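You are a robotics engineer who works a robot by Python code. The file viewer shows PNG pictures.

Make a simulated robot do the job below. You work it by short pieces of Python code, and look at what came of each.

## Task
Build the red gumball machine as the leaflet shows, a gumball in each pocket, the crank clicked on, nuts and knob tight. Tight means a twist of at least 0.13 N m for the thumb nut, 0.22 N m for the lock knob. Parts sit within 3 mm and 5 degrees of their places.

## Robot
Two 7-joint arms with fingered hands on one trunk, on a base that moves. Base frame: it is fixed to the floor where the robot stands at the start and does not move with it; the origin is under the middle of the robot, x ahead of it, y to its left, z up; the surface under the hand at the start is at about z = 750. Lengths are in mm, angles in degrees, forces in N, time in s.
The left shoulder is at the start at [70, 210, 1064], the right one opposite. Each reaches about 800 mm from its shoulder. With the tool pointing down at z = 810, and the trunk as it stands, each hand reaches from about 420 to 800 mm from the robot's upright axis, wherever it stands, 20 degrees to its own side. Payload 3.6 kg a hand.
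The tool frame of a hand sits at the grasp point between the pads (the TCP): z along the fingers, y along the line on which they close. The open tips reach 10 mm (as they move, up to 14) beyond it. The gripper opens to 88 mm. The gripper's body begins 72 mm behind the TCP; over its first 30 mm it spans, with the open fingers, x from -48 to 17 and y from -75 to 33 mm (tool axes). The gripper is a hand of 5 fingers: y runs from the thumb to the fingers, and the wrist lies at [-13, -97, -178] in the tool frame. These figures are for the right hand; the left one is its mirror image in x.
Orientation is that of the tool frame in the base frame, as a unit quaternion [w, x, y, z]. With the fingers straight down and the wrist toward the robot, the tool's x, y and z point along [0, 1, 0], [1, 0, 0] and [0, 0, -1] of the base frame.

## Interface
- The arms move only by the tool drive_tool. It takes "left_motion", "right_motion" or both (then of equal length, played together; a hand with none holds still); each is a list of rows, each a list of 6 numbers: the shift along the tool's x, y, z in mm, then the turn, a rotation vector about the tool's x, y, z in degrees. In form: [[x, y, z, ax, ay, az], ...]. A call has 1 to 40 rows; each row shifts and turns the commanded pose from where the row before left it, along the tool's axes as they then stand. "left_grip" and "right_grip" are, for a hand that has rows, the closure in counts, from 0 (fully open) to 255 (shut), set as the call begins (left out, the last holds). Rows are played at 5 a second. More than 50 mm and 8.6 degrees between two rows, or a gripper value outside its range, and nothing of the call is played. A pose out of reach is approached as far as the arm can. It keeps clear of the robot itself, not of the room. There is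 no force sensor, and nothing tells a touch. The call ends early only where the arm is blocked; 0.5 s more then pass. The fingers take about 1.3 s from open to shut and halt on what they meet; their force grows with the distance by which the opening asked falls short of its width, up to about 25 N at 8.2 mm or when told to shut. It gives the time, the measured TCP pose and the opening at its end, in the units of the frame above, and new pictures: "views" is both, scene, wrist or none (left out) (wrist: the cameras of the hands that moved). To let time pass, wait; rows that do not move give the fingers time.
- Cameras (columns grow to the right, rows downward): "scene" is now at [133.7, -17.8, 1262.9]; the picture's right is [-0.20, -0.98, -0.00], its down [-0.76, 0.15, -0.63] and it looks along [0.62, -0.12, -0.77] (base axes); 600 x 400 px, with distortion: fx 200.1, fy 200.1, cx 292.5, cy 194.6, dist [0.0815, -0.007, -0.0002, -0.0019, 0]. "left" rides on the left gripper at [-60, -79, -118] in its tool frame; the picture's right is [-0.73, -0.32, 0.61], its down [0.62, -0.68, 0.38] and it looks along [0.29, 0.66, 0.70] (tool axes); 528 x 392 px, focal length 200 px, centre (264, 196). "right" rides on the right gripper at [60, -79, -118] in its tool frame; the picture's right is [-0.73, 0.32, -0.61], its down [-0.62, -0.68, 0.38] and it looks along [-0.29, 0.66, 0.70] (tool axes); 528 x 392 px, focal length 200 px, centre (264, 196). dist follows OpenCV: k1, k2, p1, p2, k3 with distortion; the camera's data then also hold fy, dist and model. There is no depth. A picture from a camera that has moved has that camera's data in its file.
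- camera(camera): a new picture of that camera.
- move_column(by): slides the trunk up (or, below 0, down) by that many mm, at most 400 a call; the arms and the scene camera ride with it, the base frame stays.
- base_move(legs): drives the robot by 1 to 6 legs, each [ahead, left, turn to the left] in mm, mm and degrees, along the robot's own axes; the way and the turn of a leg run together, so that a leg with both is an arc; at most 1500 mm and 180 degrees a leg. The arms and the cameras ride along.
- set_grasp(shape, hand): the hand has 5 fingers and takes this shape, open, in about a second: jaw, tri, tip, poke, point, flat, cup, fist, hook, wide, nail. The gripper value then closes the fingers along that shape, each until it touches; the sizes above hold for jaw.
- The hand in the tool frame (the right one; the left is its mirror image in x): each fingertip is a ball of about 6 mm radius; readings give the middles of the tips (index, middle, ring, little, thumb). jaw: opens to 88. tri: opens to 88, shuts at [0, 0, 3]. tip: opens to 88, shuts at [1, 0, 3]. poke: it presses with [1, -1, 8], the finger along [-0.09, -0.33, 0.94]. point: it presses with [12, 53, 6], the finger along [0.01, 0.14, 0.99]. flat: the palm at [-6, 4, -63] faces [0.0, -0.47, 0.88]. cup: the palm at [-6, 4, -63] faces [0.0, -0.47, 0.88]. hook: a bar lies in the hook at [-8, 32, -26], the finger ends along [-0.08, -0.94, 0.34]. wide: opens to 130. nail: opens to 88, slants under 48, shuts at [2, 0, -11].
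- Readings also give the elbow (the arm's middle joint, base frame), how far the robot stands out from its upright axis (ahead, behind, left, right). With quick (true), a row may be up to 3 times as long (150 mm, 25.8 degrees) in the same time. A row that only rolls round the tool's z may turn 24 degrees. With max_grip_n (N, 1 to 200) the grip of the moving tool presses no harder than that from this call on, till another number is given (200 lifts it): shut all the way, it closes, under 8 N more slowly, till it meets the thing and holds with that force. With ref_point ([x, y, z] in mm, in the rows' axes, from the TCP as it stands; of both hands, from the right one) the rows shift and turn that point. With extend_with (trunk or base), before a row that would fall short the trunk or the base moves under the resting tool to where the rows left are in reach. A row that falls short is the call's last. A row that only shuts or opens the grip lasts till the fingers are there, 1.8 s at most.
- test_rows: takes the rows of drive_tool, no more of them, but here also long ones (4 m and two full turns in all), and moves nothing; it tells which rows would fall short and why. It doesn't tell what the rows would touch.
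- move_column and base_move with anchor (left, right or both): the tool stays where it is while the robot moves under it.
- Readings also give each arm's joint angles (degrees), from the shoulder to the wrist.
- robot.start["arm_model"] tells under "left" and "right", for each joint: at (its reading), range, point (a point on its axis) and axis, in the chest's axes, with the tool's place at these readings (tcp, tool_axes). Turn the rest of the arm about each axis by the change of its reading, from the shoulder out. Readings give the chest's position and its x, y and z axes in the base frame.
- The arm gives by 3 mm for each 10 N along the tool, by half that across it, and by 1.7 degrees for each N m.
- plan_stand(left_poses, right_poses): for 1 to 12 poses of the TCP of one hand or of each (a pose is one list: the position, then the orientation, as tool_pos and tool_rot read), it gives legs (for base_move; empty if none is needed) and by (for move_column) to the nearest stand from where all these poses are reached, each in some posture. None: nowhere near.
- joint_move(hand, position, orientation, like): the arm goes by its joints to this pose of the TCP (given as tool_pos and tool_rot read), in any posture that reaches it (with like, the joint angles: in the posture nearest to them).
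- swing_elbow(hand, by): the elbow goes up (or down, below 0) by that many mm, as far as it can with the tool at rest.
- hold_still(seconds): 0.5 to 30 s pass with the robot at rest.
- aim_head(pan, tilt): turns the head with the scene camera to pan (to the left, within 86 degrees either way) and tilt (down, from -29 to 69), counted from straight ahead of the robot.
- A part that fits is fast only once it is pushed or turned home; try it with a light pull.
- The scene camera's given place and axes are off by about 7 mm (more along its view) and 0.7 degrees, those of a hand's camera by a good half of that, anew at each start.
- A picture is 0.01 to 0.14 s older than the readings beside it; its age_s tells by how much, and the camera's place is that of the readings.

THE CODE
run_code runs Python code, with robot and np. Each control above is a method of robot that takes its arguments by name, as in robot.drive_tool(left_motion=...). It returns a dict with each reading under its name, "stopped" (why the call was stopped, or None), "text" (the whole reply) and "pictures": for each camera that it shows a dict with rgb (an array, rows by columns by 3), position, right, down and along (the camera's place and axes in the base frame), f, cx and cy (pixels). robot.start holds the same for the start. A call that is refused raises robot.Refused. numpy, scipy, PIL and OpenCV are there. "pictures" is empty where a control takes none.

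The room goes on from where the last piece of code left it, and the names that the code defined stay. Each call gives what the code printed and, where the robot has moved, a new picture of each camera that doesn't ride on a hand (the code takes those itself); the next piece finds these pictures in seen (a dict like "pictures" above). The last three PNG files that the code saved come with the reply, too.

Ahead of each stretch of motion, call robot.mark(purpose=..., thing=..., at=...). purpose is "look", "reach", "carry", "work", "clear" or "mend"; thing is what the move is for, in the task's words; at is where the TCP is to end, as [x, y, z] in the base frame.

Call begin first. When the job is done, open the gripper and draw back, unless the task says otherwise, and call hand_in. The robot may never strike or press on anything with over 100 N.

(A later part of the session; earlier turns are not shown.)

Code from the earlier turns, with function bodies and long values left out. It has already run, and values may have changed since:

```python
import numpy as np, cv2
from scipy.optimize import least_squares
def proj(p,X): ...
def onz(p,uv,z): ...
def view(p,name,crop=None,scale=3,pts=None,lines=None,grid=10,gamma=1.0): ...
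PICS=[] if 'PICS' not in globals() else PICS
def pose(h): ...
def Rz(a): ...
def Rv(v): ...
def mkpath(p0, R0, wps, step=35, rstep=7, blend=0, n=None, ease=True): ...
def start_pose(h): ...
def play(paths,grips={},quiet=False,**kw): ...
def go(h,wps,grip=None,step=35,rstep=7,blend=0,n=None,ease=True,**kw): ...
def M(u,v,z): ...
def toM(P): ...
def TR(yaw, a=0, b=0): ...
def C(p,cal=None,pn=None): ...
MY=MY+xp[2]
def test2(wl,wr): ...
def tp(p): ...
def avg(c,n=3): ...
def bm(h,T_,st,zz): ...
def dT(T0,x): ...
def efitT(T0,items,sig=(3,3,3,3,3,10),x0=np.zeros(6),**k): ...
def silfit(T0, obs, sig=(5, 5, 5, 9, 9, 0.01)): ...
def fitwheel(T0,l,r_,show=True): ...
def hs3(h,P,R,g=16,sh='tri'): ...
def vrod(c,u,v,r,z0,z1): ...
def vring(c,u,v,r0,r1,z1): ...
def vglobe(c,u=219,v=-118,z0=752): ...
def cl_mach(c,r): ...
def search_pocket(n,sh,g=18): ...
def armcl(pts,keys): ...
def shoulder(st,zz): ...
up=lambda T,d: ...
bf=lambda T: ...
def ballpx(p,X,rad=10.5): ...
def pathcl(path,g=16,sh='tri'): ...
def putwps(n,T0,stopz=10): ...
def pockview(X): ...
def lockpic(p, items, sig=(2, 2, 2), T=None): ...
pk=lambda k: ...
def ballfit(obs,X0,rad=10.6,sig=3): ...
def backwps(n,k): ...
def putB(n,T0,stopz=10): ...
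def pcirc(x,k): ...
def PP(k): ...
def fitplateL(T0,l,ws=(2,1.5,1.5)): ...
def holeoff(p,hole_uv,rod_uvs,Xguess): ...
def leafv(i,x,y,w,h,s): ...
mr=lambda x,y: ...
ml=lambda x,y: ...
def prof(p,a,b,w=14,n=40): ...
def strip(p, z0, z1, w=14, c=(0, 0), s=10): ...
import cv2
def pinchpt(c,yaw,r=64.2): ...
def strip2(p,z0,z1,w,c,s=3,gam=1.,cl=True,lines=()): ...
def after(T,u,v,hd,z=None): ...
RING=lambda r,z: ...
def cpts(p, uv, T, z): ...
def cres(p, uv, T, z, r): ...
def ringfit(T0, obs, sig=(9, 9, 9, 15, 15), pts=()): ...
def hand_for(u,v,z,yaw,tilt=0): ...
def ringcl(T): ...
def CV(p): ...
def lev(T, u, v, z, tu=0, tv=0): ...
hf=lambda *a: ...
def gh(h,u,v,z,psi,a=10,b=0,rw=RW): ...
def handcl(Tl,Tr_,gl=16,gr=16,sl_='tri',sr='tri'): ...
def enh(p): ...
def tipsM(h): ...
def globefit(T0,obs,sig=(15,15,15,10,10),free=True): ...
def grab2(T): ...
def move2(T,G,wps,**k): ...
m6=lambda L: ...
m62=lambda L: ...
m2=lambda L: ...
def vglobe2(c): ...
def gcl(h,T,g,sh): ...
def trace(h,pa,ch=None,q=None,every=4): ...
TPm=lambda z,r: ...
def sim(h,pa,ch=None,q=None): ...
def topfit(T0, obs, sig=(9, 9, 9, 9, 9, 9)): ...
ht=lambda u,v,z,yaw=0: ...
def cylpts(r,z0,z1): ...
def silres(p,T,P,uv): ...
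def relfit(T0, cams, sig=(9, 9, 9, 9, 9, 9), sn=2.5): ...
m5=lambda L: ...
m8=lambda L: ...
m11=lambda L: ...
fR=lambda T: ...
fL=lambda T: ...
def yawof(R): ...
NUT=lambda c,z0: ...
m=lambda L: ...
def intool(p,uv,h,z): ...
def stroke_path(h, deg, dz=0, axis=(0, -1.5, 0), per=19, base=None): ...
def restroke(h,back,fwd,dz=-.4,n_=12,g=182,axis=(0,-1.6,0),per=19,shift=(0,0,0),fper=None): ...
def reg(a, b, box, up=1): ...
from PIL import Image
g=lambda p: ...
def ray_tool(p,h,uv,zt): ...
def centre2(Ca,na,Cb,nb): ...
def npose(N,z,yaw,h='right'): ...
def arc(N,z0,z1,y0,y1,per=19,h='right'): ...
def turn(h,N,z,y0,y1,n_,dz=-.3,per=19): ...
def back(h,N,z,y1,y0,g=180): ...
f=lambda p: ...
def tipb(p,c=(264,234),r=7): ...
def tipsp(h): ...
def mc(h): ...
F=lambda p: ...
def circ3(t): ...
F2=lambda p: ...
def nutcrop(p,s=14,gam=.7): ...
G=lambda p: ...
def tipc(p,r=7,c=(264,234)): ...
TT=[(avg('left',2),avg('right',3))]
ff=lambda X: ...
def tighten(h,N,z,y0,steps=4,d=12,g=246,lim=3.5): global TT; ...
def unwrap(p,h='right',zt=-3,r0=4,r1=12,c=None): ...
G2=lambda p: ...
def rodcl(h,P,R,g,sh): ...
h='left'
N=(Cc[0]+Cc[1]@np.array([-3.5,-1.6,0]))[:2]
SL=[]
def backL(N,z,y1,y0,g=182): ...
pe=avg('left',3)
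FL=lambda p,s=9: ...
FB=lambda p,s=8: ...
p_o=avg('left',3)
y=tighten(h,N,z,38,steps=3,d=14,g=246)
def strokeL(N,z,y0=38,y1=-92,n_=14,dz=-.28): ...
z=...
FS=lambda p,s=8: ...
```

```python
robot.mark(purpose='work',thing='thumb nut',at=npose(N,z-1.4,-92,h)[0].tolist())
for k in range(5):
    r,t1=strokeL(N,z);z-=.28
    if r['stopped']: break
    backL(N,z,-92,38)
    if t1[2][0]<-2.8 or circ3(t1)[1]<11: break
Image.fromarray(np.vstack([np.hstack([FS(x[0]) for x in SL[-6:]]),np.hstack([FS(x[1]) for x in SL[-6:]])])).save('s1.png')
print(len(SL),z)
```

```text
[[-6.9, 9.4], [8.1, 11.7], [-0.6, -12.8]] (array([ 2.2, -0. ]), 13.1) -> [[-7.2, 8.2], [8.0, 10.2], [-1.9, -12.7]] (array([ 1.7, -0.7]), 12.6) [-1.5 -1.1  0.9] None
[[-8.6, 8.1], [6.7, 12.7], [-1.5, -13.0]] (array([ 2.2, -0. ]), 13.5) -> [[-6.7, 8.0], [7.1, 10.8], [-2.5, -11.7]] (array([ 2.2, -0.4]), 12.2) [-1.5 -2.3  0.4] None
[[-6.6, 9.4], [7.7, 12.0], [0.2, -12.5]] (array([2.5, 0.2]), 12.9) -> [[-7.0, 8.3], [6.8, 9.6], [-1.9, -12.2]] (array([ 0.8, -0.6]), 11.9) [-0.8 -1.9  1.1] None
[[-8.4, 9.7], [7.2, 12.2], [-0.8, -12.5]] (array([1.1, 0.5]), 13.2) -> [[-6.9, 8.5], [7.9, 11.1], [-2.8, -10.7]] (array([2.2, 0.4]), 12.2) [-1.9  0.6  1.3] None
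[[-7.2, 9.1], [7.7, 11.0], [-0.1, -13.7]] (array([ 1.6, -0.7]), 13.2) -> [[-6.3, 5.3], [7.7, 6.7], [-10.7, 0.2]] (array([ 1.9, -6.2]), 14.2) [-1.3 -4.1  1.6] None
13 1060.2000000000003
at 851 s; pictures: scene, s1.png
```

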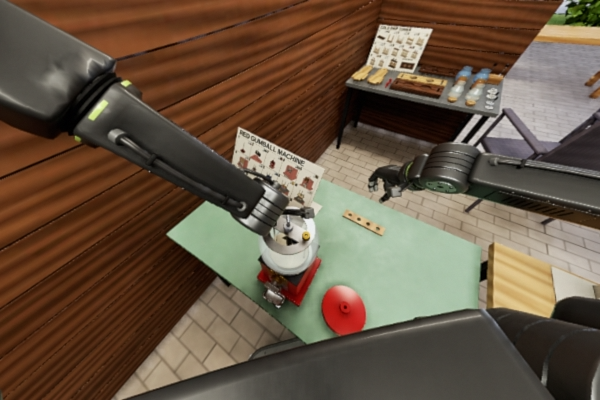

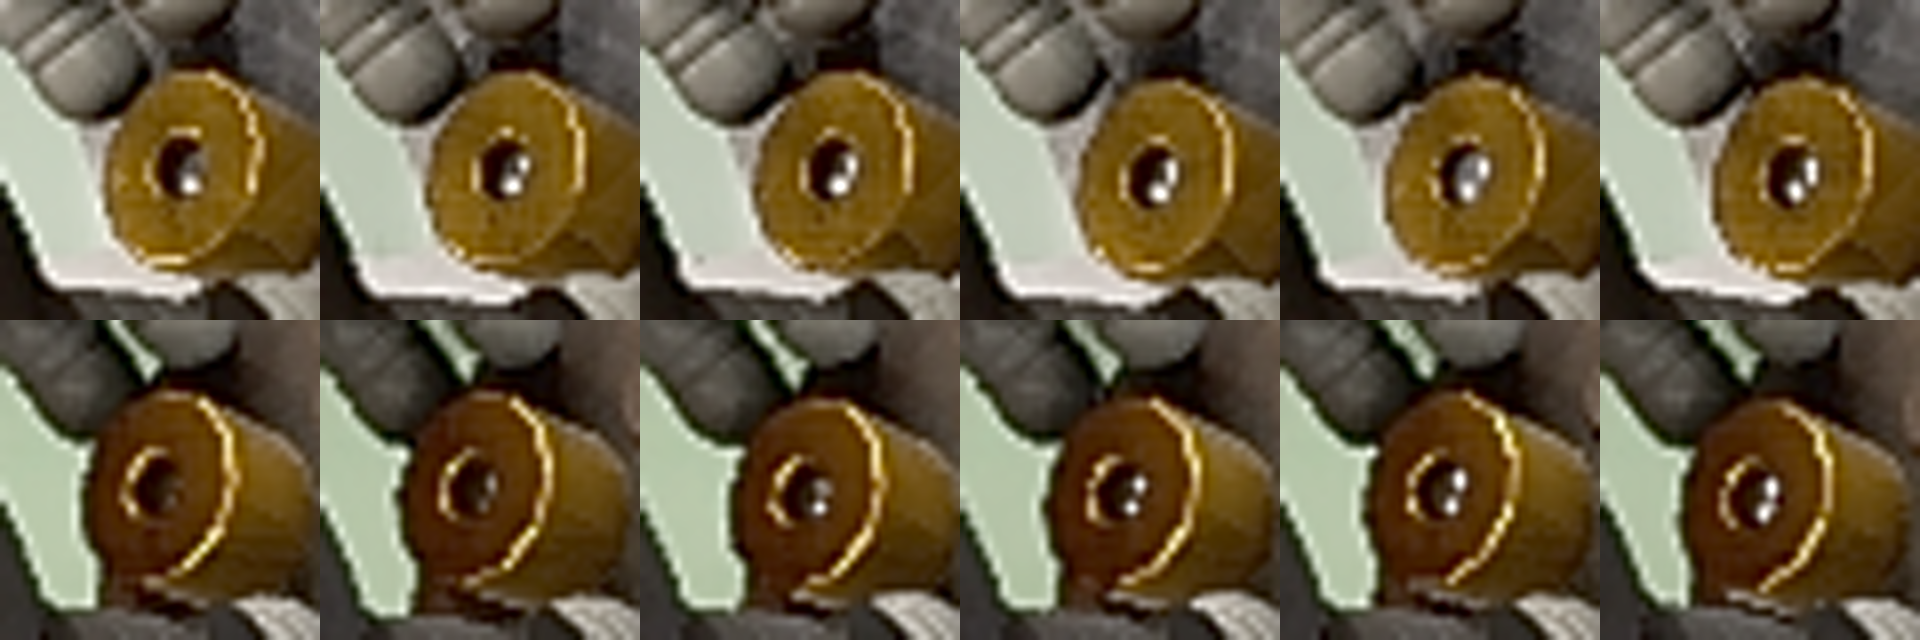

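```python
ni=intool(SL[-1][1],(262.1,236.6),'left',-2.3);print(ni,intool(SL[-2][1],(243+(1447-1280)/8-.5,215+(488-320)/8-.5),'left',-2.3))
Cc=start_pose(h);nt=np.array([1.2,-1.2,0]);N=(Cc[0]+Cc[1]@nt)[:2];AX=np.array([.8,-.3,0]);print(toM([N[0],N[1],0]))
robot.mark(purpose='work',thing='thumb nut',at=npose(N,z,2,h)[0].tolist())
play({h:[npose(N,z,38,h)]},quiet=True);p_open=avg('left',4)
y=tighten(h,N,z,38,steps=3,d=12,g=246)
LD=(avg('left',6),avg('right',6),avg('scene',4))
Image.fromarray(np.hstack([FL(p,8) for p in TT[:4]])).save('s1.png')
view(LD[0],'s2.png',scale=3,gamma=.7)
```

```text
[-0.02 -1.88 -2.3 ] [-1.37 -1.82 -2.3 ]
[-1.22 47.48  0.  ]
[[-8.1, 9.3, 3.1], [9.0, 11.1, 3.2], [-0.7, -10.9, 1.7]] (array([1.4, 1.3]), 12.4) [ 1.  -2.9  1.7]
[[-8.3, 8.7, 2.9], [5.4, 10.3, 2.3], [-4.6, -11.6, 2.0]] (array([-0.3, -0.3]), 12.1) [ 1.8 -0.5  1.2] 26.5 None
[[-9.2, 9.7, 3.4], [6.5, 11.5, 2.5], [0.0, -10.9, 1.8]] (array([-0.3,  1.3]), 12.2) [ 1.2 -0.1  1.1] 14.6 None
[[-7.2, 10.9, 3.3], [7.2, 10.7, 2.7], [-1.9, -11.8, 1.8]] (array([-0.1,  0.6]), 12.5) [0.4 0.3 1.2] 2.4 None
at 856 s; pictures: scene, s1.png, s2.png
```

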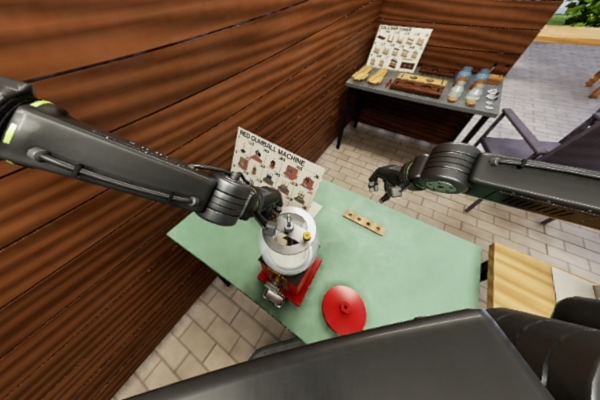

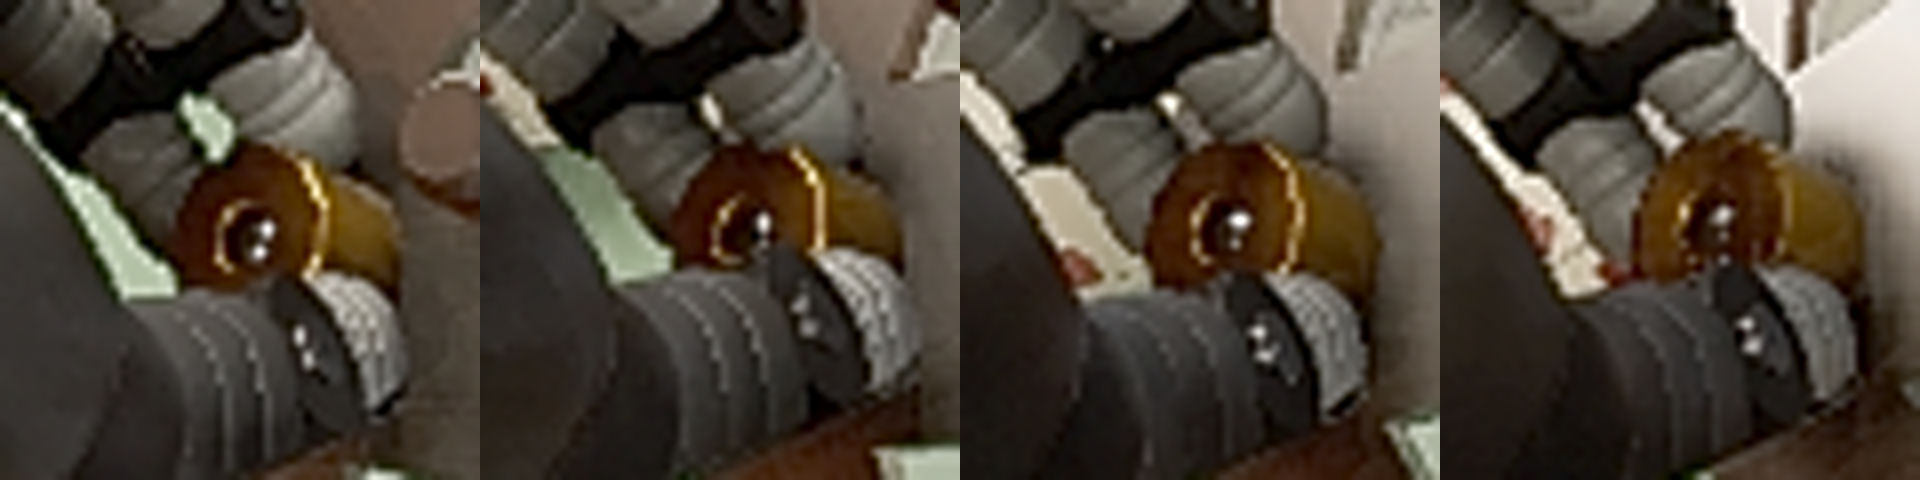

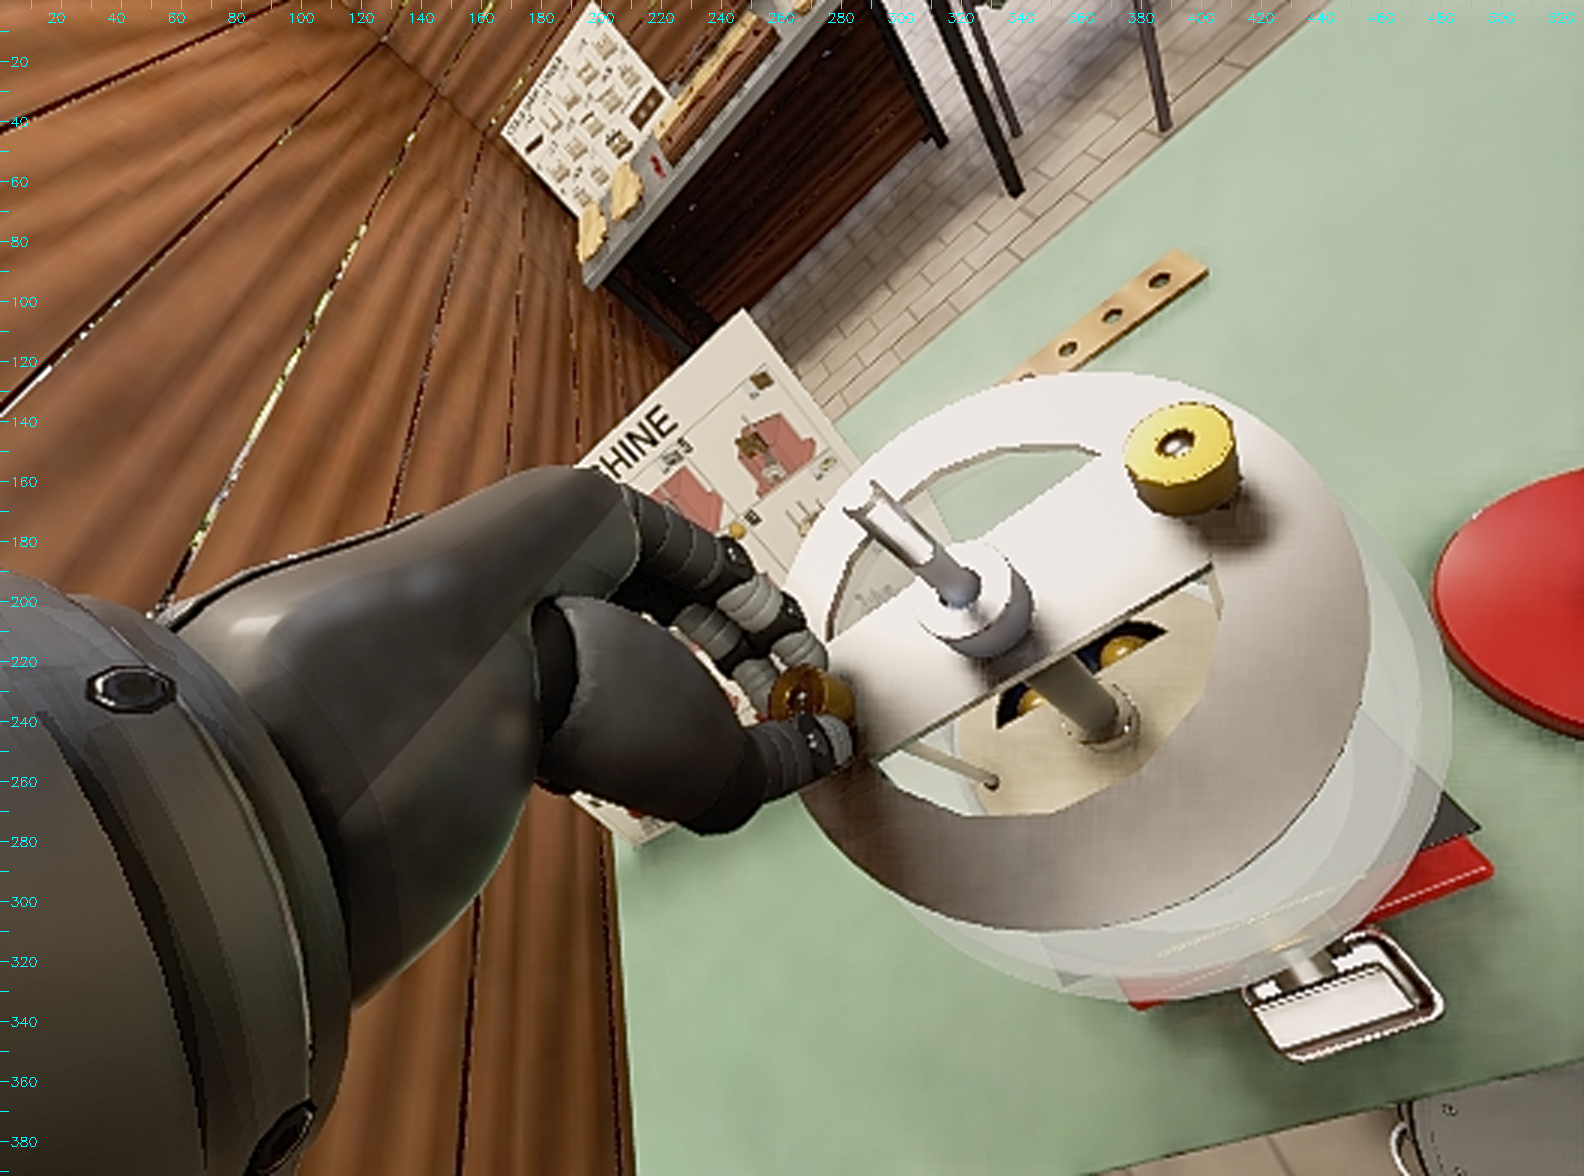

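```python
b_=start_pose(h);print('loaded yaw',yawof(pose(h)[1]))
r=play({h:[b_]*2},{h:180});print('free yaw',yawof(pose(h)[1]))
UL=(avg('left',6),avg('right',6),avg('scene',4))
def camdelta(a,b,mask,depth):
    # small rigid motion of the camera from picture a to b, from tracked corners of known rough depth
    A=cv2.cvtColor(a['rgb'],cv2.COLOR_RGB2GRAY);B=cv2.cvtColor(b['rgb'],cv2.COLOR_RGB2GRAY)
    g_=lambda X:(255*(X/255.)**.6).astype(np.uint8)
    A=g_(A);B=g_(np.clip(B*(A.mean()>0)*1.0,0,255))
    p0=cv2.goodFeaturesToTrack(A,600,.01,4,mask=mask);p1,st_,er=cv2.calcOpticalFlowPyrLK(A,B,p0,None,winSize=(13,13),maxLevel=1,criteria=(3,60,.001))
    p0=p0[st_[:,0]==1,0];p1=p1[st_[:,0]==1,0];cam=C(a);Rm=np.array([cam['right'],cam['down'],cam['along']]);f_=cam['f']
    d=np.c_[(p0-[cam['cx'],cam['cy']])/f_,np.ones(len(p0))]@Rm;t=depth(cam['position'],d);X=d*t[:,None]
    def res(x):
        Y=((X-x[3:])@Rv(x[:3]))@Rm.T;return (Y[:,:2]/Y[:,2:]*f_+[cam['cx'],cam['cy']]-p1).ravel()
    o=least_squares(res,np.zeros(6),loss='cauchy',f_scale=.1);J=o.jac;cov=np.linalg.inv(J.T@J)*np.median(np.abs(o.fun))**2*2.2
    return o.x.round(3),np.sqrt(np.diag(cov)).round(3),len(p0)
def depth(o,d):
    om=toM(o);dm=d@Rz(MY);t=np.full(len(d),2500.)
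    with np.errstate(all='ignore'):
        tf_=np.where(dm[:,2]<0,-om[2]/dm[:,2],9e9);t=np.minimum(t,tf_)
        tw=np.where(dm[:,1]>0,(547-om[1])/dm[:,1],9e9);t=np.minimum(t,tw)
        tt=(752-om[2])/dm[:,2];P=om+dm*tt[:,None];ok=(tt>0)&(P[:,0]>-125)&(P[:,0]<470)&(abs(P[:,1])<540);t=np.where(ok,np.minimum(t,tt),t)
        n=np.cross([53,417,0],[150,-16,259]);tl=((np.array([122,32,755])-om)@n)/(dm@n);P=om+dm*tl[:,None];ok=(tl>0)&(P[:,2]>755)&(P[:,2]<1014)&(P[:,1]>25)&(P[:,1]<445);t=np.where(ok,np.minimum(t,tl),t)
    return t
m=np.full((392,528),255,np.uint8);cv2.fillPoly(m,[np.array([(0,180),(190,145),(265,185),(290,135),(360,115),(440,130),(490,200),(505,300),(490,365),(300,320),(200,300),(130,392),(0,392)])],0)
print('left cam  rot(deg, base xyz), shift(mm):',camdelta(LD[0],UL[0],m,depth))
m2=np.full((392,528),255,np.uint8);cv2.fillPoly(m2,[np.array([(235,190),(320,140),(528,170),(528,392),(400,392),(235,290)])],0);m2[:,:70]=0
print('right cam',camdelta(LD[1],UL[1],m2,depth))
```

```text
loaded yaw 2.544836852057531
left pos [ 398.3   36.7 1062.9] gap 26.0 q [122.0, 17.9, -128.7, 128.7, 49.4, -41.2, 94.4] elb [181.7, 261.7, 1420.3] chestz 1276.8 t 857.9
   meas-cmd [ 1.09 -1.45  2.7 ] rot [ 0.06 -0.25  0.05]
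free yaw 2.0502832761808074
left cam  rot(deg, base xyz), shift(mm): (array([-0.18,  0.07, -0.37,  0.17, -0.72,  0.89]), array([0.01, 0.  , 0.  , 0.13, 0.09, 0.1 ]), 424)
right cam (array([ 0.04,  0.01,  0.02,  0.21, -1.11, -0.02]), array([0.01, 0.01, 0.01, 0.06, 0.11, 0.11]), 473)
at 858 s; pictures: scene
```

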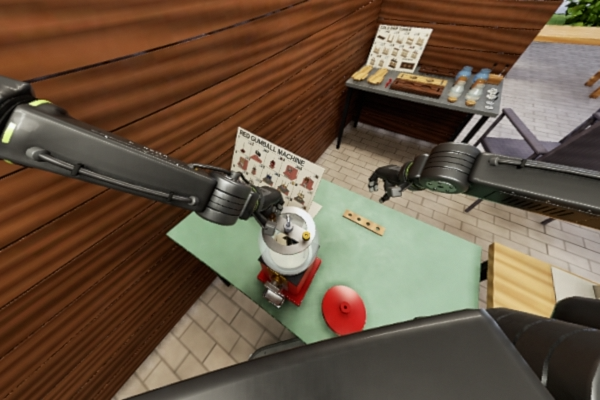

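```python
for i,p in enumerate(PICS):
    if i>=312 and p['cam']=='right' and i<385:
        T=tp(p);t=np.array(p['st']['right_fingertips'])[[0,1,4]]
        if np.linalg.norm(toM(T[0])[:2]-[0,-50])<15: print(i,round(yawof(T[1]),2),toM(T[0]).round(1),'thumb',t[2][:2],'open' if t[2][1]<-17 else '')
```

```text
313 12.02 [  -1.8  -46.9 1063.3] thumb [  1.4 -13.8] 
315 11.75 [  -2.2  -50.3 1063.5] thumb [ -0.5 -19.8] open
317 139.8 [  -6.9  -48.7 1063.1] thumb [ -0.5 -19.8] open
319 139.72 [  -3.2  -50.6 1060.9] thumb [ -0.5 -19.8] open
321 139.6 [  -3.8  -53.2 1061.4] thumb [ -0.4 -20.1] open
323 139.34 [  -3.6  -52.1 1061.3] thumb [  0.2 -19.2] open
325 139.4 [  -2.4  -51.2 1062.3] thumb [  0.3 -19.7] open
327 139.43 [  -3.1  -52.9 1062.5] thumb [  0.4 -18.9] open
329 139.39 [  -4.2  -52.9 1061.7] thumb [ -0.7 -19.4] open
331 139.49 [  -2.3  -52.6 1060.6] thumb [  0.5 -18.6] open
333 139.28 [  -2.1  -52.7 1061.6] thumb [  0.2 -10.5] 
335 119.4 [  -3.8  -53.3 1061.4] thumb [ 1.5 -9.3] 
337 99.65 [  -7.3  -53.1 1063.1] thumb [ 0.4 -4.8] 
339 139.54 [  -2.2  -53.2 1062.6] thumb [ -0.3 -19.4] open
341 139.27 [   1.9  -48.4 1061.4] thumb [  2.4 -11.2] 
343 127.64 [  -0.1  -48.3 1060.7] thumb [ -0.3 -11.4] 
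345 115.7 [   0.4  -49.7 1060.4] thumb [ -3.2 -11.4] 
347 103.73 [   1.5  -47.9 1062. ] thumb [ -3.8 -11.1] 
349 91.76 [   1.   -49.2 1060.6] thumb [ -3.8 -11.1] 
351 139.33 [   0.5  -49.  1060.7] thumb [ -0.8 -19.8] open
352 139.33 [   0.5  -49.  1060.7] thumb [ -0.8 -19.8] open
354 139.21 [   2.   -48.8 1061. ] thumb [-2.8 -6.6] 
356 124.34 [   1.2  -43.  1060.2] thumb [-2.  -1.7] 
358 124.38 [   0.3  -48.9 1060.4] thumb [  0.1 -19.8] open
359 124.42 [  -3.3  -53.2 1061.2] thumb [  0.1 -19.8] open
360 124.31 [  -1.3  -51.1 1061.8] thumb [  1.5 -10.8] 
361 112.39 [  -1.9  -52.5 1060. ] thumb [ -1.7 -10.4] 
362 100.28 [  -1.9  -51.7 1061.3] thumb [ -3.7 -11.7] 
363 88.35 [  -1.5  -51.6 1061.5] thumb [ -3.4 -10. ] 
364 76.46 [  -2.7  -51.6 1061.2] thumb [ -4.4 -10. ]
at 858 s; pictures: none, as the robot has not moved
```

```python
def hand_mask(p,h):
    m=np.full((392,528),255,np.uint8)
    poly=np.array([(0,180),(190,145),(275,195),(292,250),(200,305),(130,392),(0,392)])
    if h=='right': poly=poly*[-1,1]+[527,0]
    cv2.fillPoly(m,[poly],0)
    cam=C(p);pts=np.array([M(rr*np.cos(a),rr*np.sin(a)-2,zz) for a in np.linspace(0,6.28,24) for rr,zz in((85,1050),(90,975),(135,880),(150,755),(15,1110))])
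    ok=(pts-cam['position'])@cam['along']>15
    cv2.fillConvexPoly(m,cv2.convexHull(np.clip(proj(cam,pts[ok]),-2000,2000).astype(np.int32)),0);return m
def spring(a,b,h):
    x,sd,n=camdelta(a,b,hand_mask(a,h),depth);T=tp(a);cam=C(a);dP=x[3:]+np.cross(np.radians(x[:3]),T[0]-cam['position'])
    return dict(rot_tool=(T[1].T@x[:3]).round(3),tcp_tool=(T[1].T@dP).round(2),sd=sd[:3],n=n)
print('A free, side load ',spring(PICS[313],PICS[315],'right'))
print('A collapse        ',spring(PICS[356],PICS[358],'right'))
print('B tight           ',spring(LD[0],UL[0],'left'))
print('B open->closed    ',spring(p_open,TT[0],'left'))
print('A open->closed    ',spring(PICS[359],PICS[360],'right'),spring(PICS[352],PICS[354],'right'),spring(PICS[331],PICS[333],'right'))
idx=[i for i,p in enumerate(PICS) if p is pe][0];print('B free stroke1',spring(pe,SL[0][0],'left'))
```

```text
A free, side load  {'rot_tool': array([ 0.11, -0.21,  0.31]), 'tcp_tool': array([-1.98, -1.67, -0.33]), 'sd': array([0.01, 0.01, 0.01]), 'n': 598}
A collapse         {'rot_tool': array([0.18, 0.18, 0.  ]), 'tcp_tool': array([ 4.46, -2.09, -1.32]), 'sd': array([0.01, 0.01, 0.01]), 'n': 484}
B tight            {'rot_tool': array([ 0.04, -0.18,  0.37]), 'tcp_tool': array([-1.56,  0.61, -0.62]), 'sd': array([0.01, 0.01, 0.01]), 'n': 387}
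B open->closed     {'rot_tool': array([-0.02,  0.02, -0.01]), 'tcp_tool': array([-0.44, -0.29,  0.26]), 'sd': array([0., 0., 0.]), 'n': 427}
A open->closed     {'rot_tool': array([-0.13, -0.16, -0.02]), 'tcp_tool': array([-1.86, -0.21,  0.36]), 'sd': array([0.01, 0.  , 0.01]), 'n': 514} {'rot_tool': array([-0.02, -0.01,  0.13]), 'tcp_tool': array([-1.82, -1.53,  0.28]), 'sd': array([0.01, 0.01, 0.01]), 'n': 525} {'rot_tool': array([ 0.02, -0.04,  0.08]), 'tcp_tool': array([-0.1 , -0.65,  0.97]), 'sd': array([0.01, 0.01, 0.01]), 'n': 503}
B free stroke1 {'rot_tool': array([-0.18, -0.02, -0.06]), 'tcp_tool': array([ 0.61,  0.68, -0.35]), 'sd': array([0.  , 0.01, 0.  ]), 'n': 600}
at 858 s; pictures: none, as the robot has not moved
```

```python
robot.mark(purpose='work',thing='thumb nut',at=npose(N,z,-28,h)[0].tolist())
def nutpx(p,c=(262,235),r=9):
    # centre of the nut's top face from its dark bore / bright rod tip
    a=p['rgb'][c[1]-r:c[1]+r+1,c[0]-r:c[0]+r+1].astype(float);s=(a[...,0]-a[...,2])/(a[...,0]+25);s=cv2.GaussianBlur(s,(0,0),1.8)
    j,i=np.unravel_index(s.argmin(),s.shape);return (c[0]-r+i,c[1]-r+j)
Image.fromarray(FL(UL[0],12)).save('s2.png')
y=tighten(h,N,z,2,steps=3,d=10,g=246)
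LD=(avg('left',6),avg('right',4));b_=start_pose(h);print('loaded yaw',yawof(pose(h)[1]))
r=play({h:[b_]*2},{h:180},quiet=True);UL=(avg('left',6),avg('right',4));print('free yaw',yawof(pose(h)[1]),spring(LD[0],UL[0],'left'))
Image.fromarray(np.hstack([FL(p,8) for p in TT[:4]])).save('s1.png')
print([(y_,rodcl('left',M(-2,-51,1060),TR(y_),20,'tri')['rod'],bm('left',(M(-2,-51,1060),TR(y_)),(-317,-202,41),1277)) for y_ in (10,0,-10,-20,-30,-40,-50,-60)])
```

```text
[[-7.6, 9.1, 2.7], [5.2, 12.0, 2.7], [-1.5, -10.4, 2.3]] (array([0.9, 1.1]), 11.7) [ 0.7 -2.3  2. ]
[[-7.1, 8.1, 1.7], [10.0, 10.8, 2.3], [-1.5, -10.4, 2.3]] (array([2.8, 1. ]), 12.2) [ 0.1 -4.2  2. ] -7.7 None
[[-7.2, 9.2, 2.9], [6.7, 11.0, 3.0], [-2.9, -10.6, 2.6]] (array([1. , 0.6]), 11.9) [ 0.6 -2.9  2.9] -17.5 None
[[-7.2, 9.2, 2.9], [8.0, 12.2, 3.0], [-3.0, -10.7, 1.5]] (array([2.3, 0.8]), 12.7) [ 0.7 -2.6  2.7] -27.3 None
loaded yaw -27.25168360850582
free yaw -27.652909519872757 {'rot_tool': array([ 0.1 , -0.05,  0.4 ]), 'tcp_tool': array([ 0.26,  0.13, -0.59]), 'sd': array([0.01, 0.01, 0.01]), 'n': 600}
[(10, (4.5, 14), ' 14'), (0, (8.2, 15), ' 15'), (-10, (10.0, 15), ' 16'), (-20, (13.7, 15), ' 17'), (-30, (18.4, 15), ' 19'), (-40, (19.9, 19), ' 22'), (-50, (13.3, 19), ' 22'), (-60, (6.7, 19), ' 22')]
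at 865 s; pictures: scene, s2.png, s1.png
```

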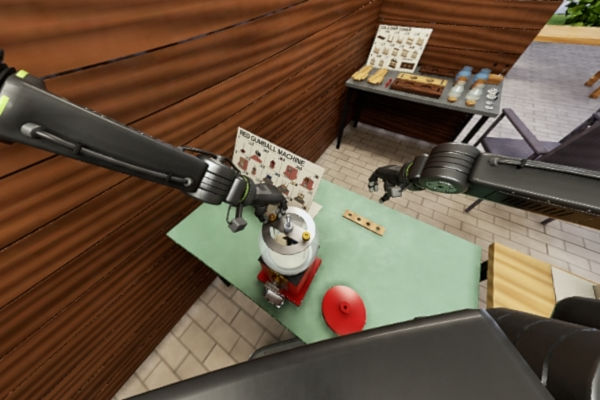

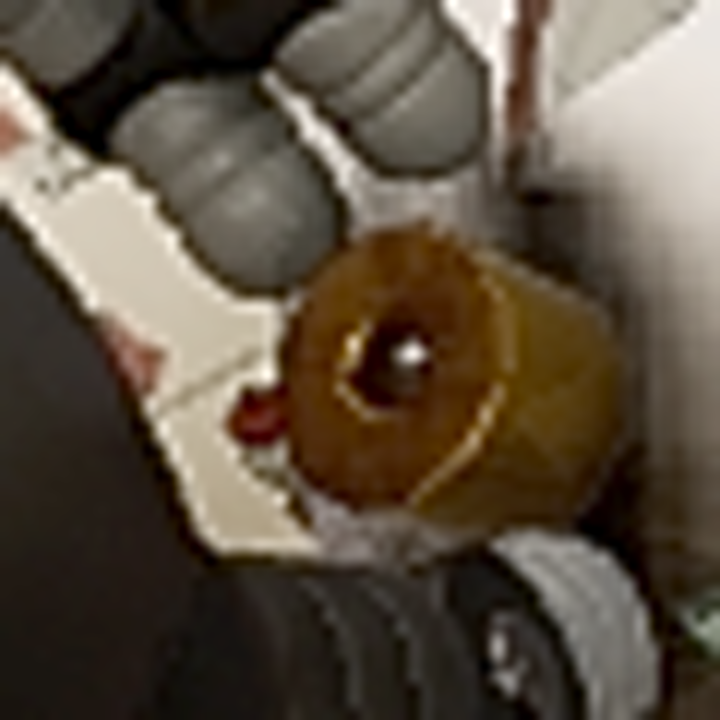

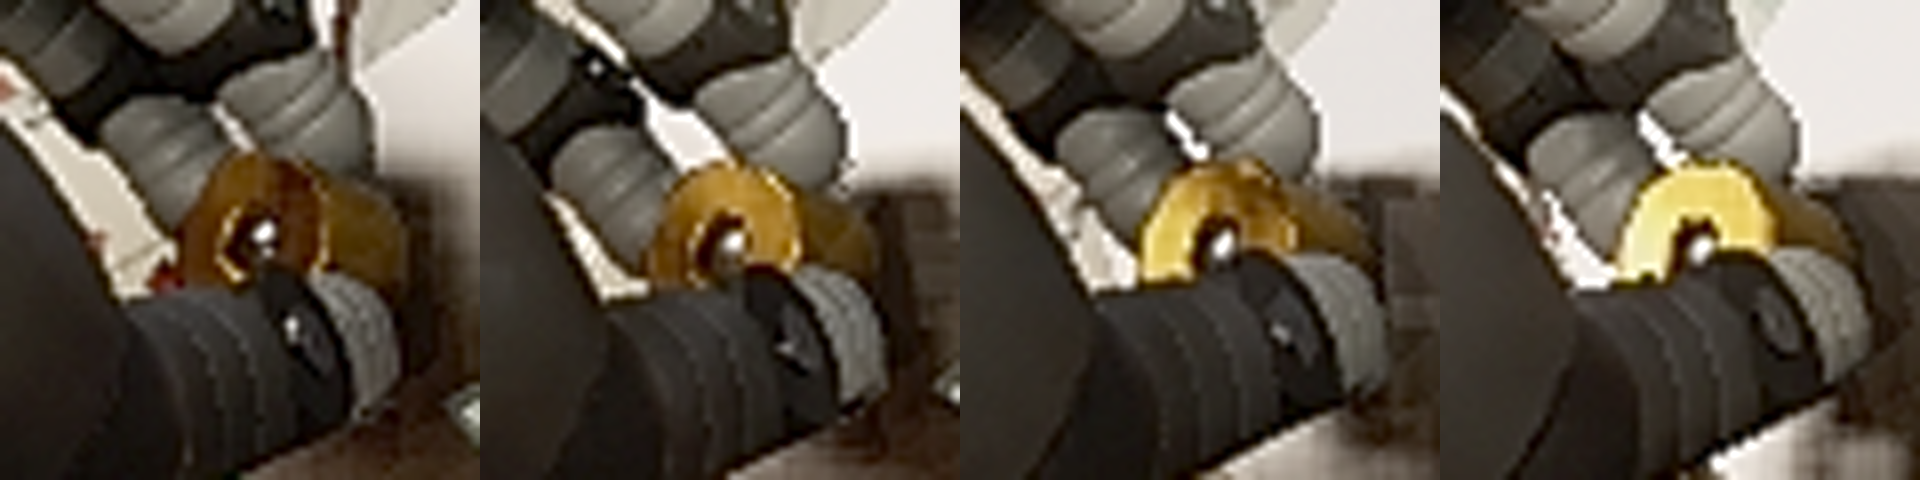

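```python
b_=start_pose(h)
for mid in ((-48,5,1100),(-55,0,1095),(-20,0,1122)):
    w=[(b_[0]+[0,0,20],b_[1],12),(M(mid[0]*.7,38,mid[2]),TR(-27)),(M(*mid),TR(-26)),(M(mid[0]*.7,-42,mid[2]),TR(-24)),(M(-2,-51,1082),TR(-18))]
    pa=mkpath(*b_,w,step=26,blend=10);print(mid,len(pa),sim(h,pa)[:3],[rodcl(h,P,R,20,'tri')['rod'][0] for P,R in pa],min(handcl(T_,start_pose('right'),20,19) for T_ in pa))
print(toM(onz(CV(UL[0]),(0,0),1063)))
view(UL[0],'s1.png',scale=3,gamma=.8)
```

```text
(-48, 5, 1100) 10 (3, np.float64(0.3), 7) [22.5, 24.6, 18.4, 14.0, 11.1, 9.2, 20.0, 26.2, 23.4, 23.3] 116.0
(-55, 0, 1095) 10 (3, np.float64(0.2), 7) [22.5, 24.4, 17.0, 13.4, 13.5, 15.4, 20.6, 23.7, 22.8, 23.3] 116.0
(-20, 0, 1122) 10 (3, np.float64(0.3), 27) [22.5, 24.7, 22.3, 17.6, 5.3, 3.5, 21.5, 34.2, 26.3, 23.3] 116.0
[-536.25   89.34 1063.  ]
at 865 s; pictures: s1.png
```

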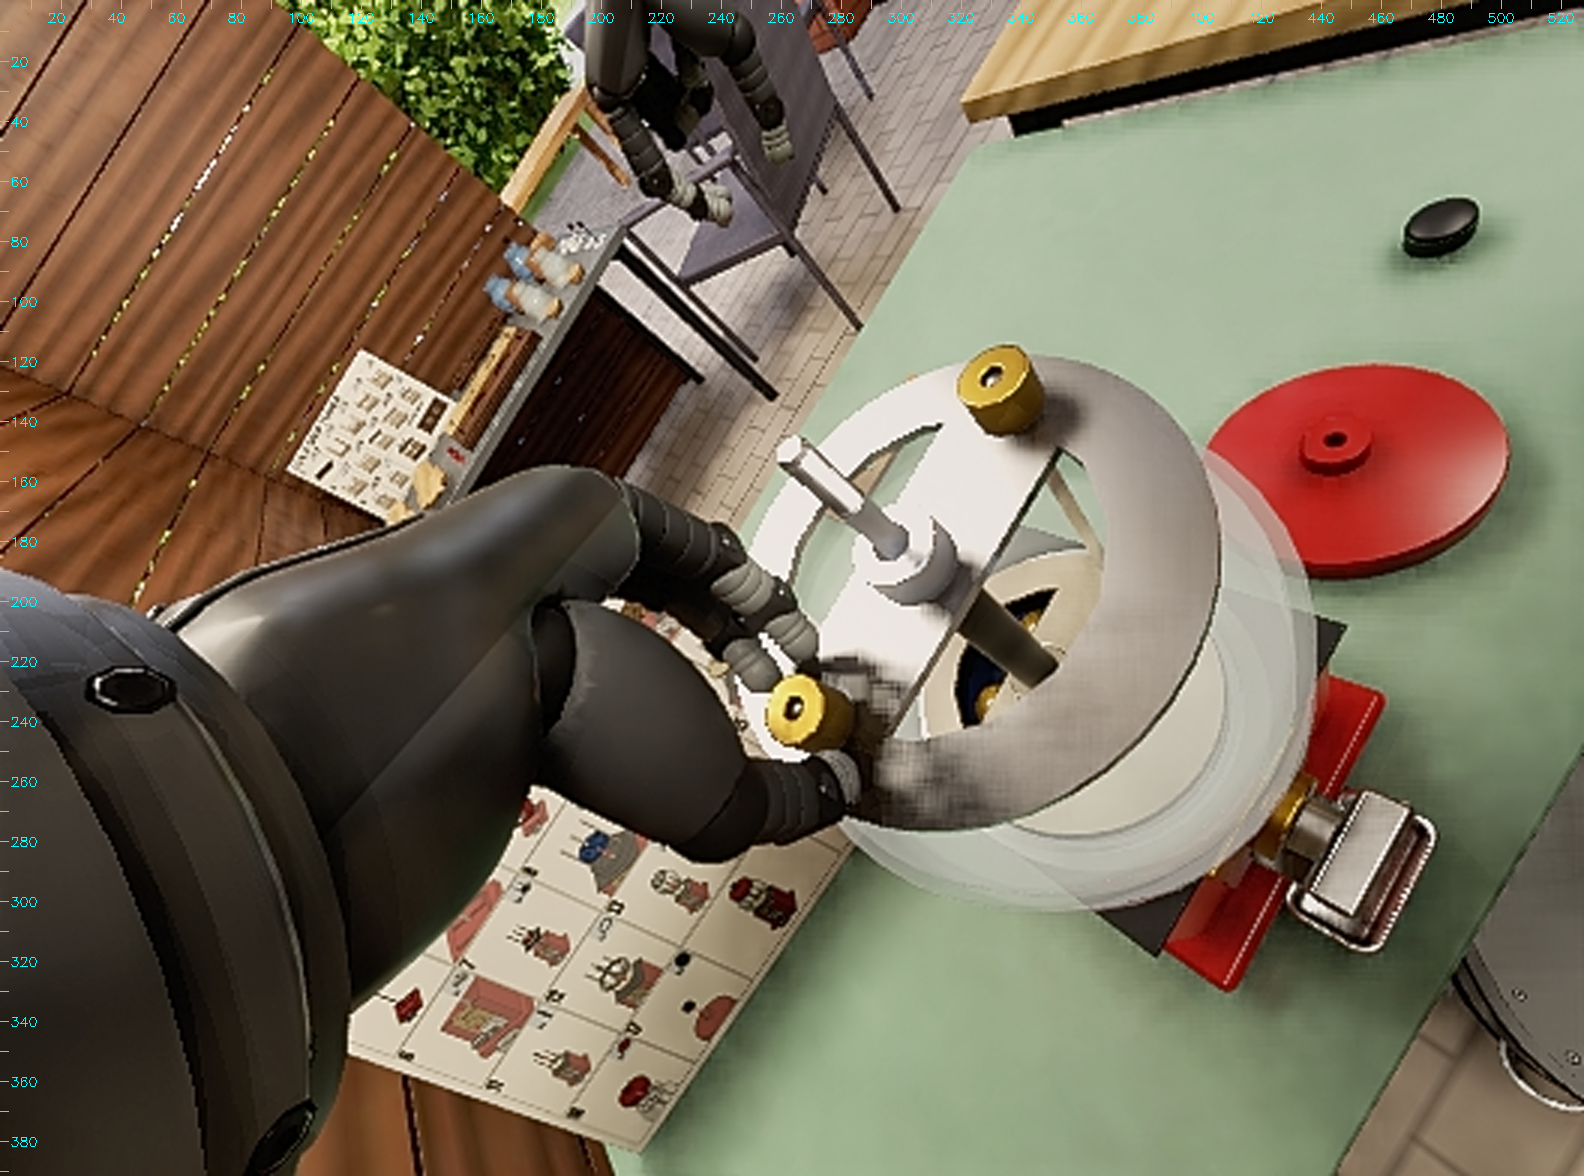

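```python
nA=toM(onz(CV(UL[0]),(331.3,125.6),1063.3));nB=toM(onz(CV(UL[0]),(264.6,235.7),1063.3));print(nA,nB)
mid=(-54,0,1094)
w=[(b_[0]+[0,0,20],b_[1],12),(M(mid[0]*.7,38,mid[2]),TR(-27)),(M(*mid),TR(-26)),(M(mid[0]*.7,-42,mid[2]),TR(-24)),(M(nA[0],nA[1],1080),TR(-18))]
pa=mkpath(*b_,w,step=26,blend=10);print(test2(pa,[start_pose('right')]*len(pa))[:200])
```

```text
[  -7.78  -50.37 1063.3 ] [  -2.47   46.03 1063.3 ]
every row is in reach
left fingertips at the last pose, as now bent (base frame): [[386.0, -75.0, 1080.0], [393.0, -61.0, 1080.0], [379.0, -39.0, 1130.0], [383.0, -30.0, 1135.0], [356.0, -50.0, 1080.0
at 865 s; pictures: scene
```

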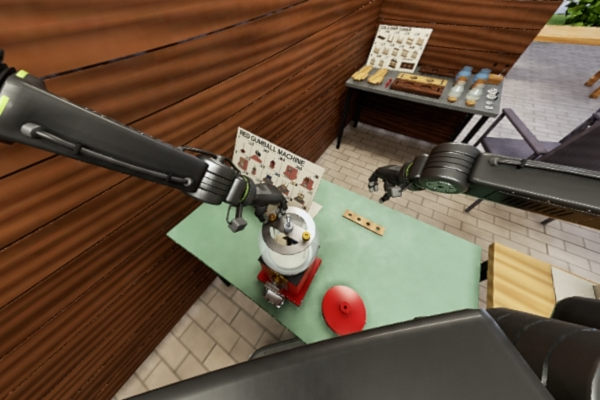

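```python
rt=toM(onz(CV(UL[0]),(264.2,150.3),1105.7));print(rt, toM(onz(CV(UL[0]),(299.5,181.5),1063)))
ROD=np.array([-4.5,-2.])
def rodcl(h,P,R,g,sh):
    c,r=hs3(h,P,R,g,sh);m=np.array([toM(x) for x in c]);d=np.hypot(np.hypot(m[:,0]-ROD[0],m[:,1]-ROD[1]),np.maximum(m[:,2]-1105.7,0))-r-4;i=d.argmin();return dict(rod=(round(float(d[i]),1),int(i)))
w=[(b_[0]+[0,0,20],b_[1],12),(M(-42,38,1094),TR(-27)),(M(-59,0,1094),TR(-26)),(M(-44,-43,1094),TR(-24)),(M(-6.5,-50.5,1080),TR(-18))]
pa=mkpath(*b_,w,step=26,blend=10);cl=[rodcl(h,P,R,20,'tri')['rod'][0] for P,R in pa];print(cl)
if min(cl)>9:
    robot.mark(purpose='reach',thing='thumb nut',at=M(-6.5,-50.5,1060).tolist())
    r=play({h:pa},{h:174});pl=avg('left',4);print(toM(pose(h)[0]),mc(h))
    view(pl,'s1.png',crop=(230,200,320,280),scale=11,gamma=.7)
```

```text
[  -6.13   -2.2  1105.7 ] [  -6.57   -1.9  1063.  ]
[24.4, 26.5, 17.8, 12.8, 13.3, 15.4, 20.9, 23.1, 21.2, 21.2]
left pos [ 374.9  -61.  1082.9] gap 28.7 q [121.1, 9.7, -118.5, 129.2, 55.6, -38.2, 82.8] elb [210.6, 225.4, 1422.6] chestz 1277.1 t 867.3
   meas-cmd [ 1.4  -3.08  2.9 ] rot [-0.1  -0.06  0.34]
[  -3.11  -53.67 1083.18] [ 3.4 -3.2  3.2]
at 867 s; pictures: scene, s1.png
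```

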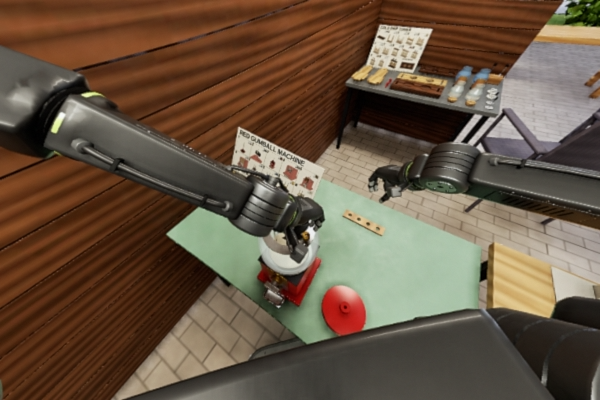

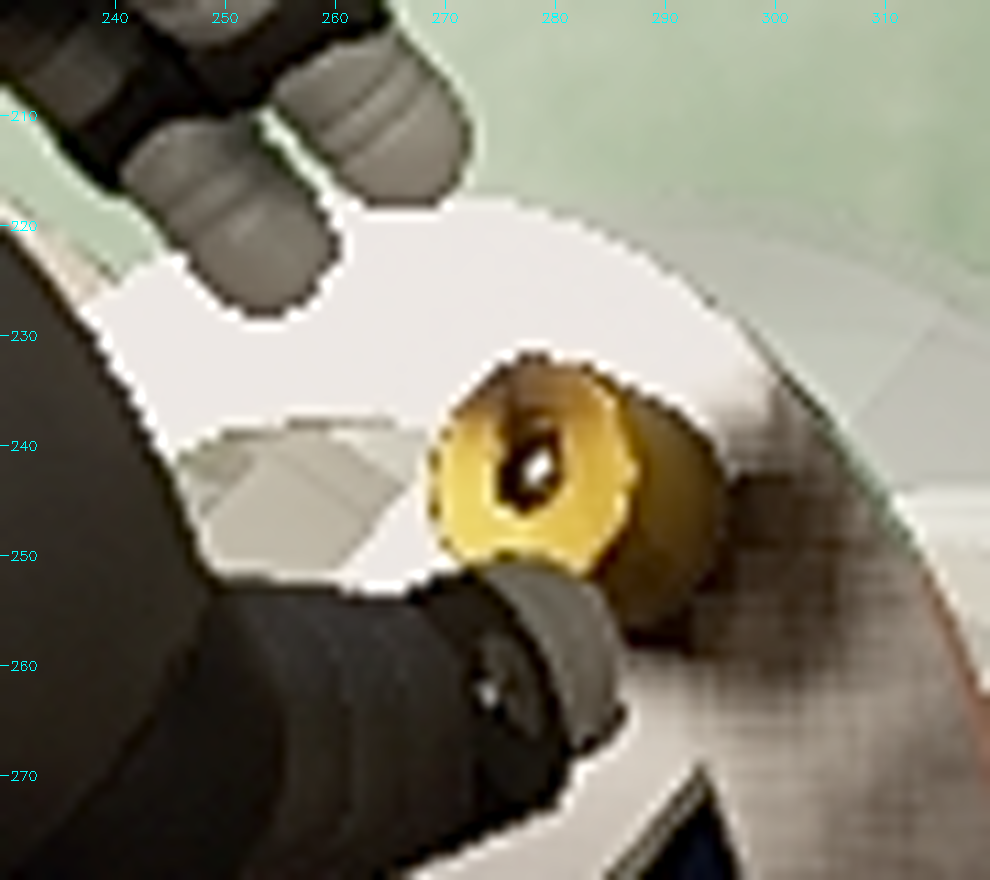

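```python
ni=intool(pl,(277.8,242.2),'left',19.9);tg=intool(pl,(263.3,235.2),'left',-.6);print(ni,tg)
Cc=start_pose(h);AX=np.array([.8,-.3,0]);N=(Cc[0]+Cc[1]@(np.array([ni[0]-tg[0],ni[1]-tg[1],0])+AX*[-1,1,1]))[:2];print(toM([N[0],N[1],0]))
z=1059.6
print(rodcl(h,*npose(N,z,-18,h),21,'tri'),rodcl(h,*npose(N,z,-48,h),12,'tri'))
r=go(h,[npose(N,1072,-18,h)+(8,),npose(N,z,-18,h)+(7,)]);pl=avg('left',4);print(toM(pose(h)[0]),mc(h))
view(pl,'s1.png',crop=(224,194,304,274),scale=11,gamma=.7)
```

```text
[ 0.49 -0.78 19.9 ] [-0.48 -0.41 -0.6 ]
[ -7.09 -50.13   0.  ]
{'rod': (10.9, 15)} {'rod': (14.4, 19)}
left pos [ 375.1  -58.6 1062.3] gap 28.7 q [114.7, 10.9, -117.8, 128.9, 51.6, -41.9, 81.5] elb [218.1, 238.0, 1394.8] chestz 1277.0 t 868.8
   meas-cmd [ 1.47 -1.72  2.7 ] rot [0.   0.   0.34]
[  -4.34  -50.93 1061.18] [ 2.2 -1.5  1.6]
at 869 s; pictures: scene, s1.png
```

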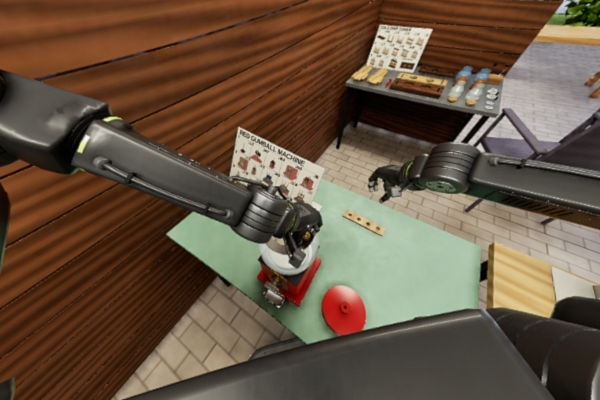

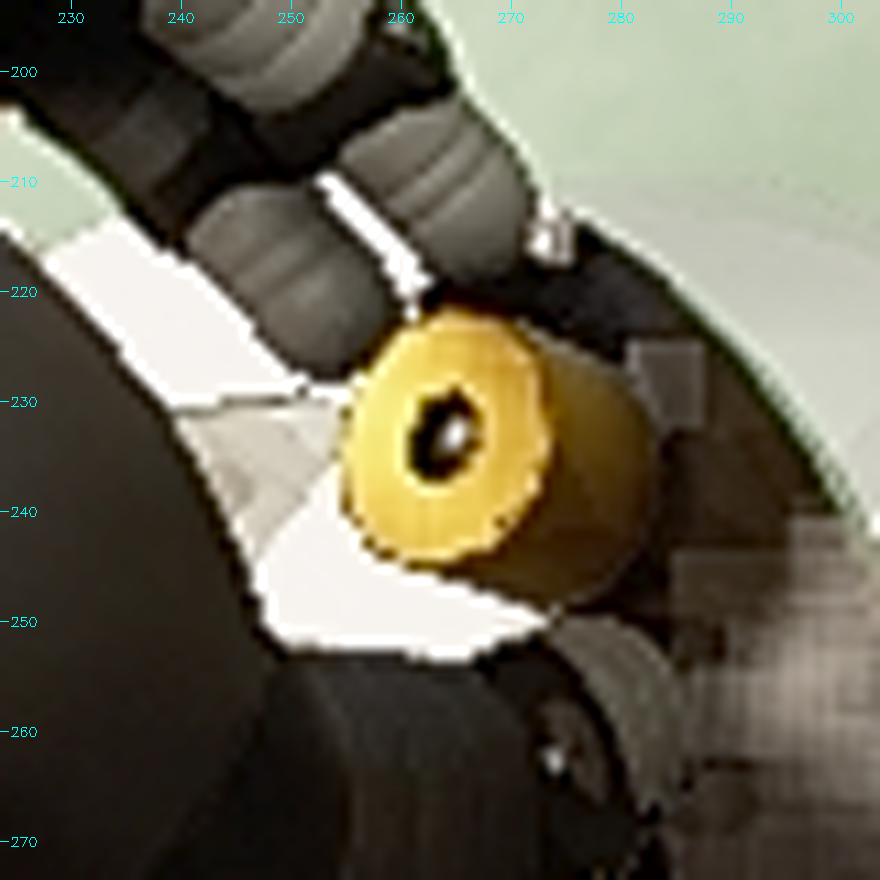

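```python
Cc=start_pose(h);N=N+(Cc[1]@np.array([-.4,1.2,0]))[:2];z=1060.1
robot.mark(purpose='work',thing='thumb nut',at=npose(N,z,-48,h)[0].tolist())
y=tighten(h,N,z,-18,steps=3,d=10,g=246)
LD=(avg('left',6),);b_=start_pose(h);print('loaded yaw',yawof(pose(h)[1]))
r=play({h:[b_]*2},{h:180},quiet=True);UL=(avg('left',6),);print('free yaw',yawof(pose(h)[1]),spring(LD[0],UL[0],'left'))
Image.fromarray(np.hstack([FL(p,8) for p in TT[:4]])).save('s1.png')
```

```text
[[-8.6, 8.6, 3.4], [4.1, 11.3, 3.3], [-1.2, -12.5, 2.0]] (array([-0.1, -0.3]), 12.3) [ 2.  -1.9  2.2]
[[-7.8, 9.0, 2.9], [8.0, 7.2, 2.9], [-4.2, -12.7, 1.6]] (array([-0.9, -1. ]), 12.1) [ 2.6 -0.7  2.5] -27.4 None
[[-8.2, 9.3, 3.0], [8.8, 6.0, 2.7], [-5.2, -11.9, 1.5]] (array([-1.3, -0.5]), 12.0) [ 2.5 -1.   2.3] -37.4 None
[[-7.0, 6.2, 2.5], [7.1, 5.7, 1.8], [7.8, 3.8, -3.8]] (array([-0.1,  2. ]), 8.1) [ 6.6 -5.6  4.9] -47.7 None
loaded yaw -47.653066451297065
free yaw -47.78665335866543 {'rot_tool': array([ 0.12, -0.2 ,  0.01]), 'tcp_tool': array([-1.58, -4.24,  0.54]), 'sd': array([0.01, 0.01, 0.01]), 'n': 600}
at 875 s; pictures: scene, s1.png
```

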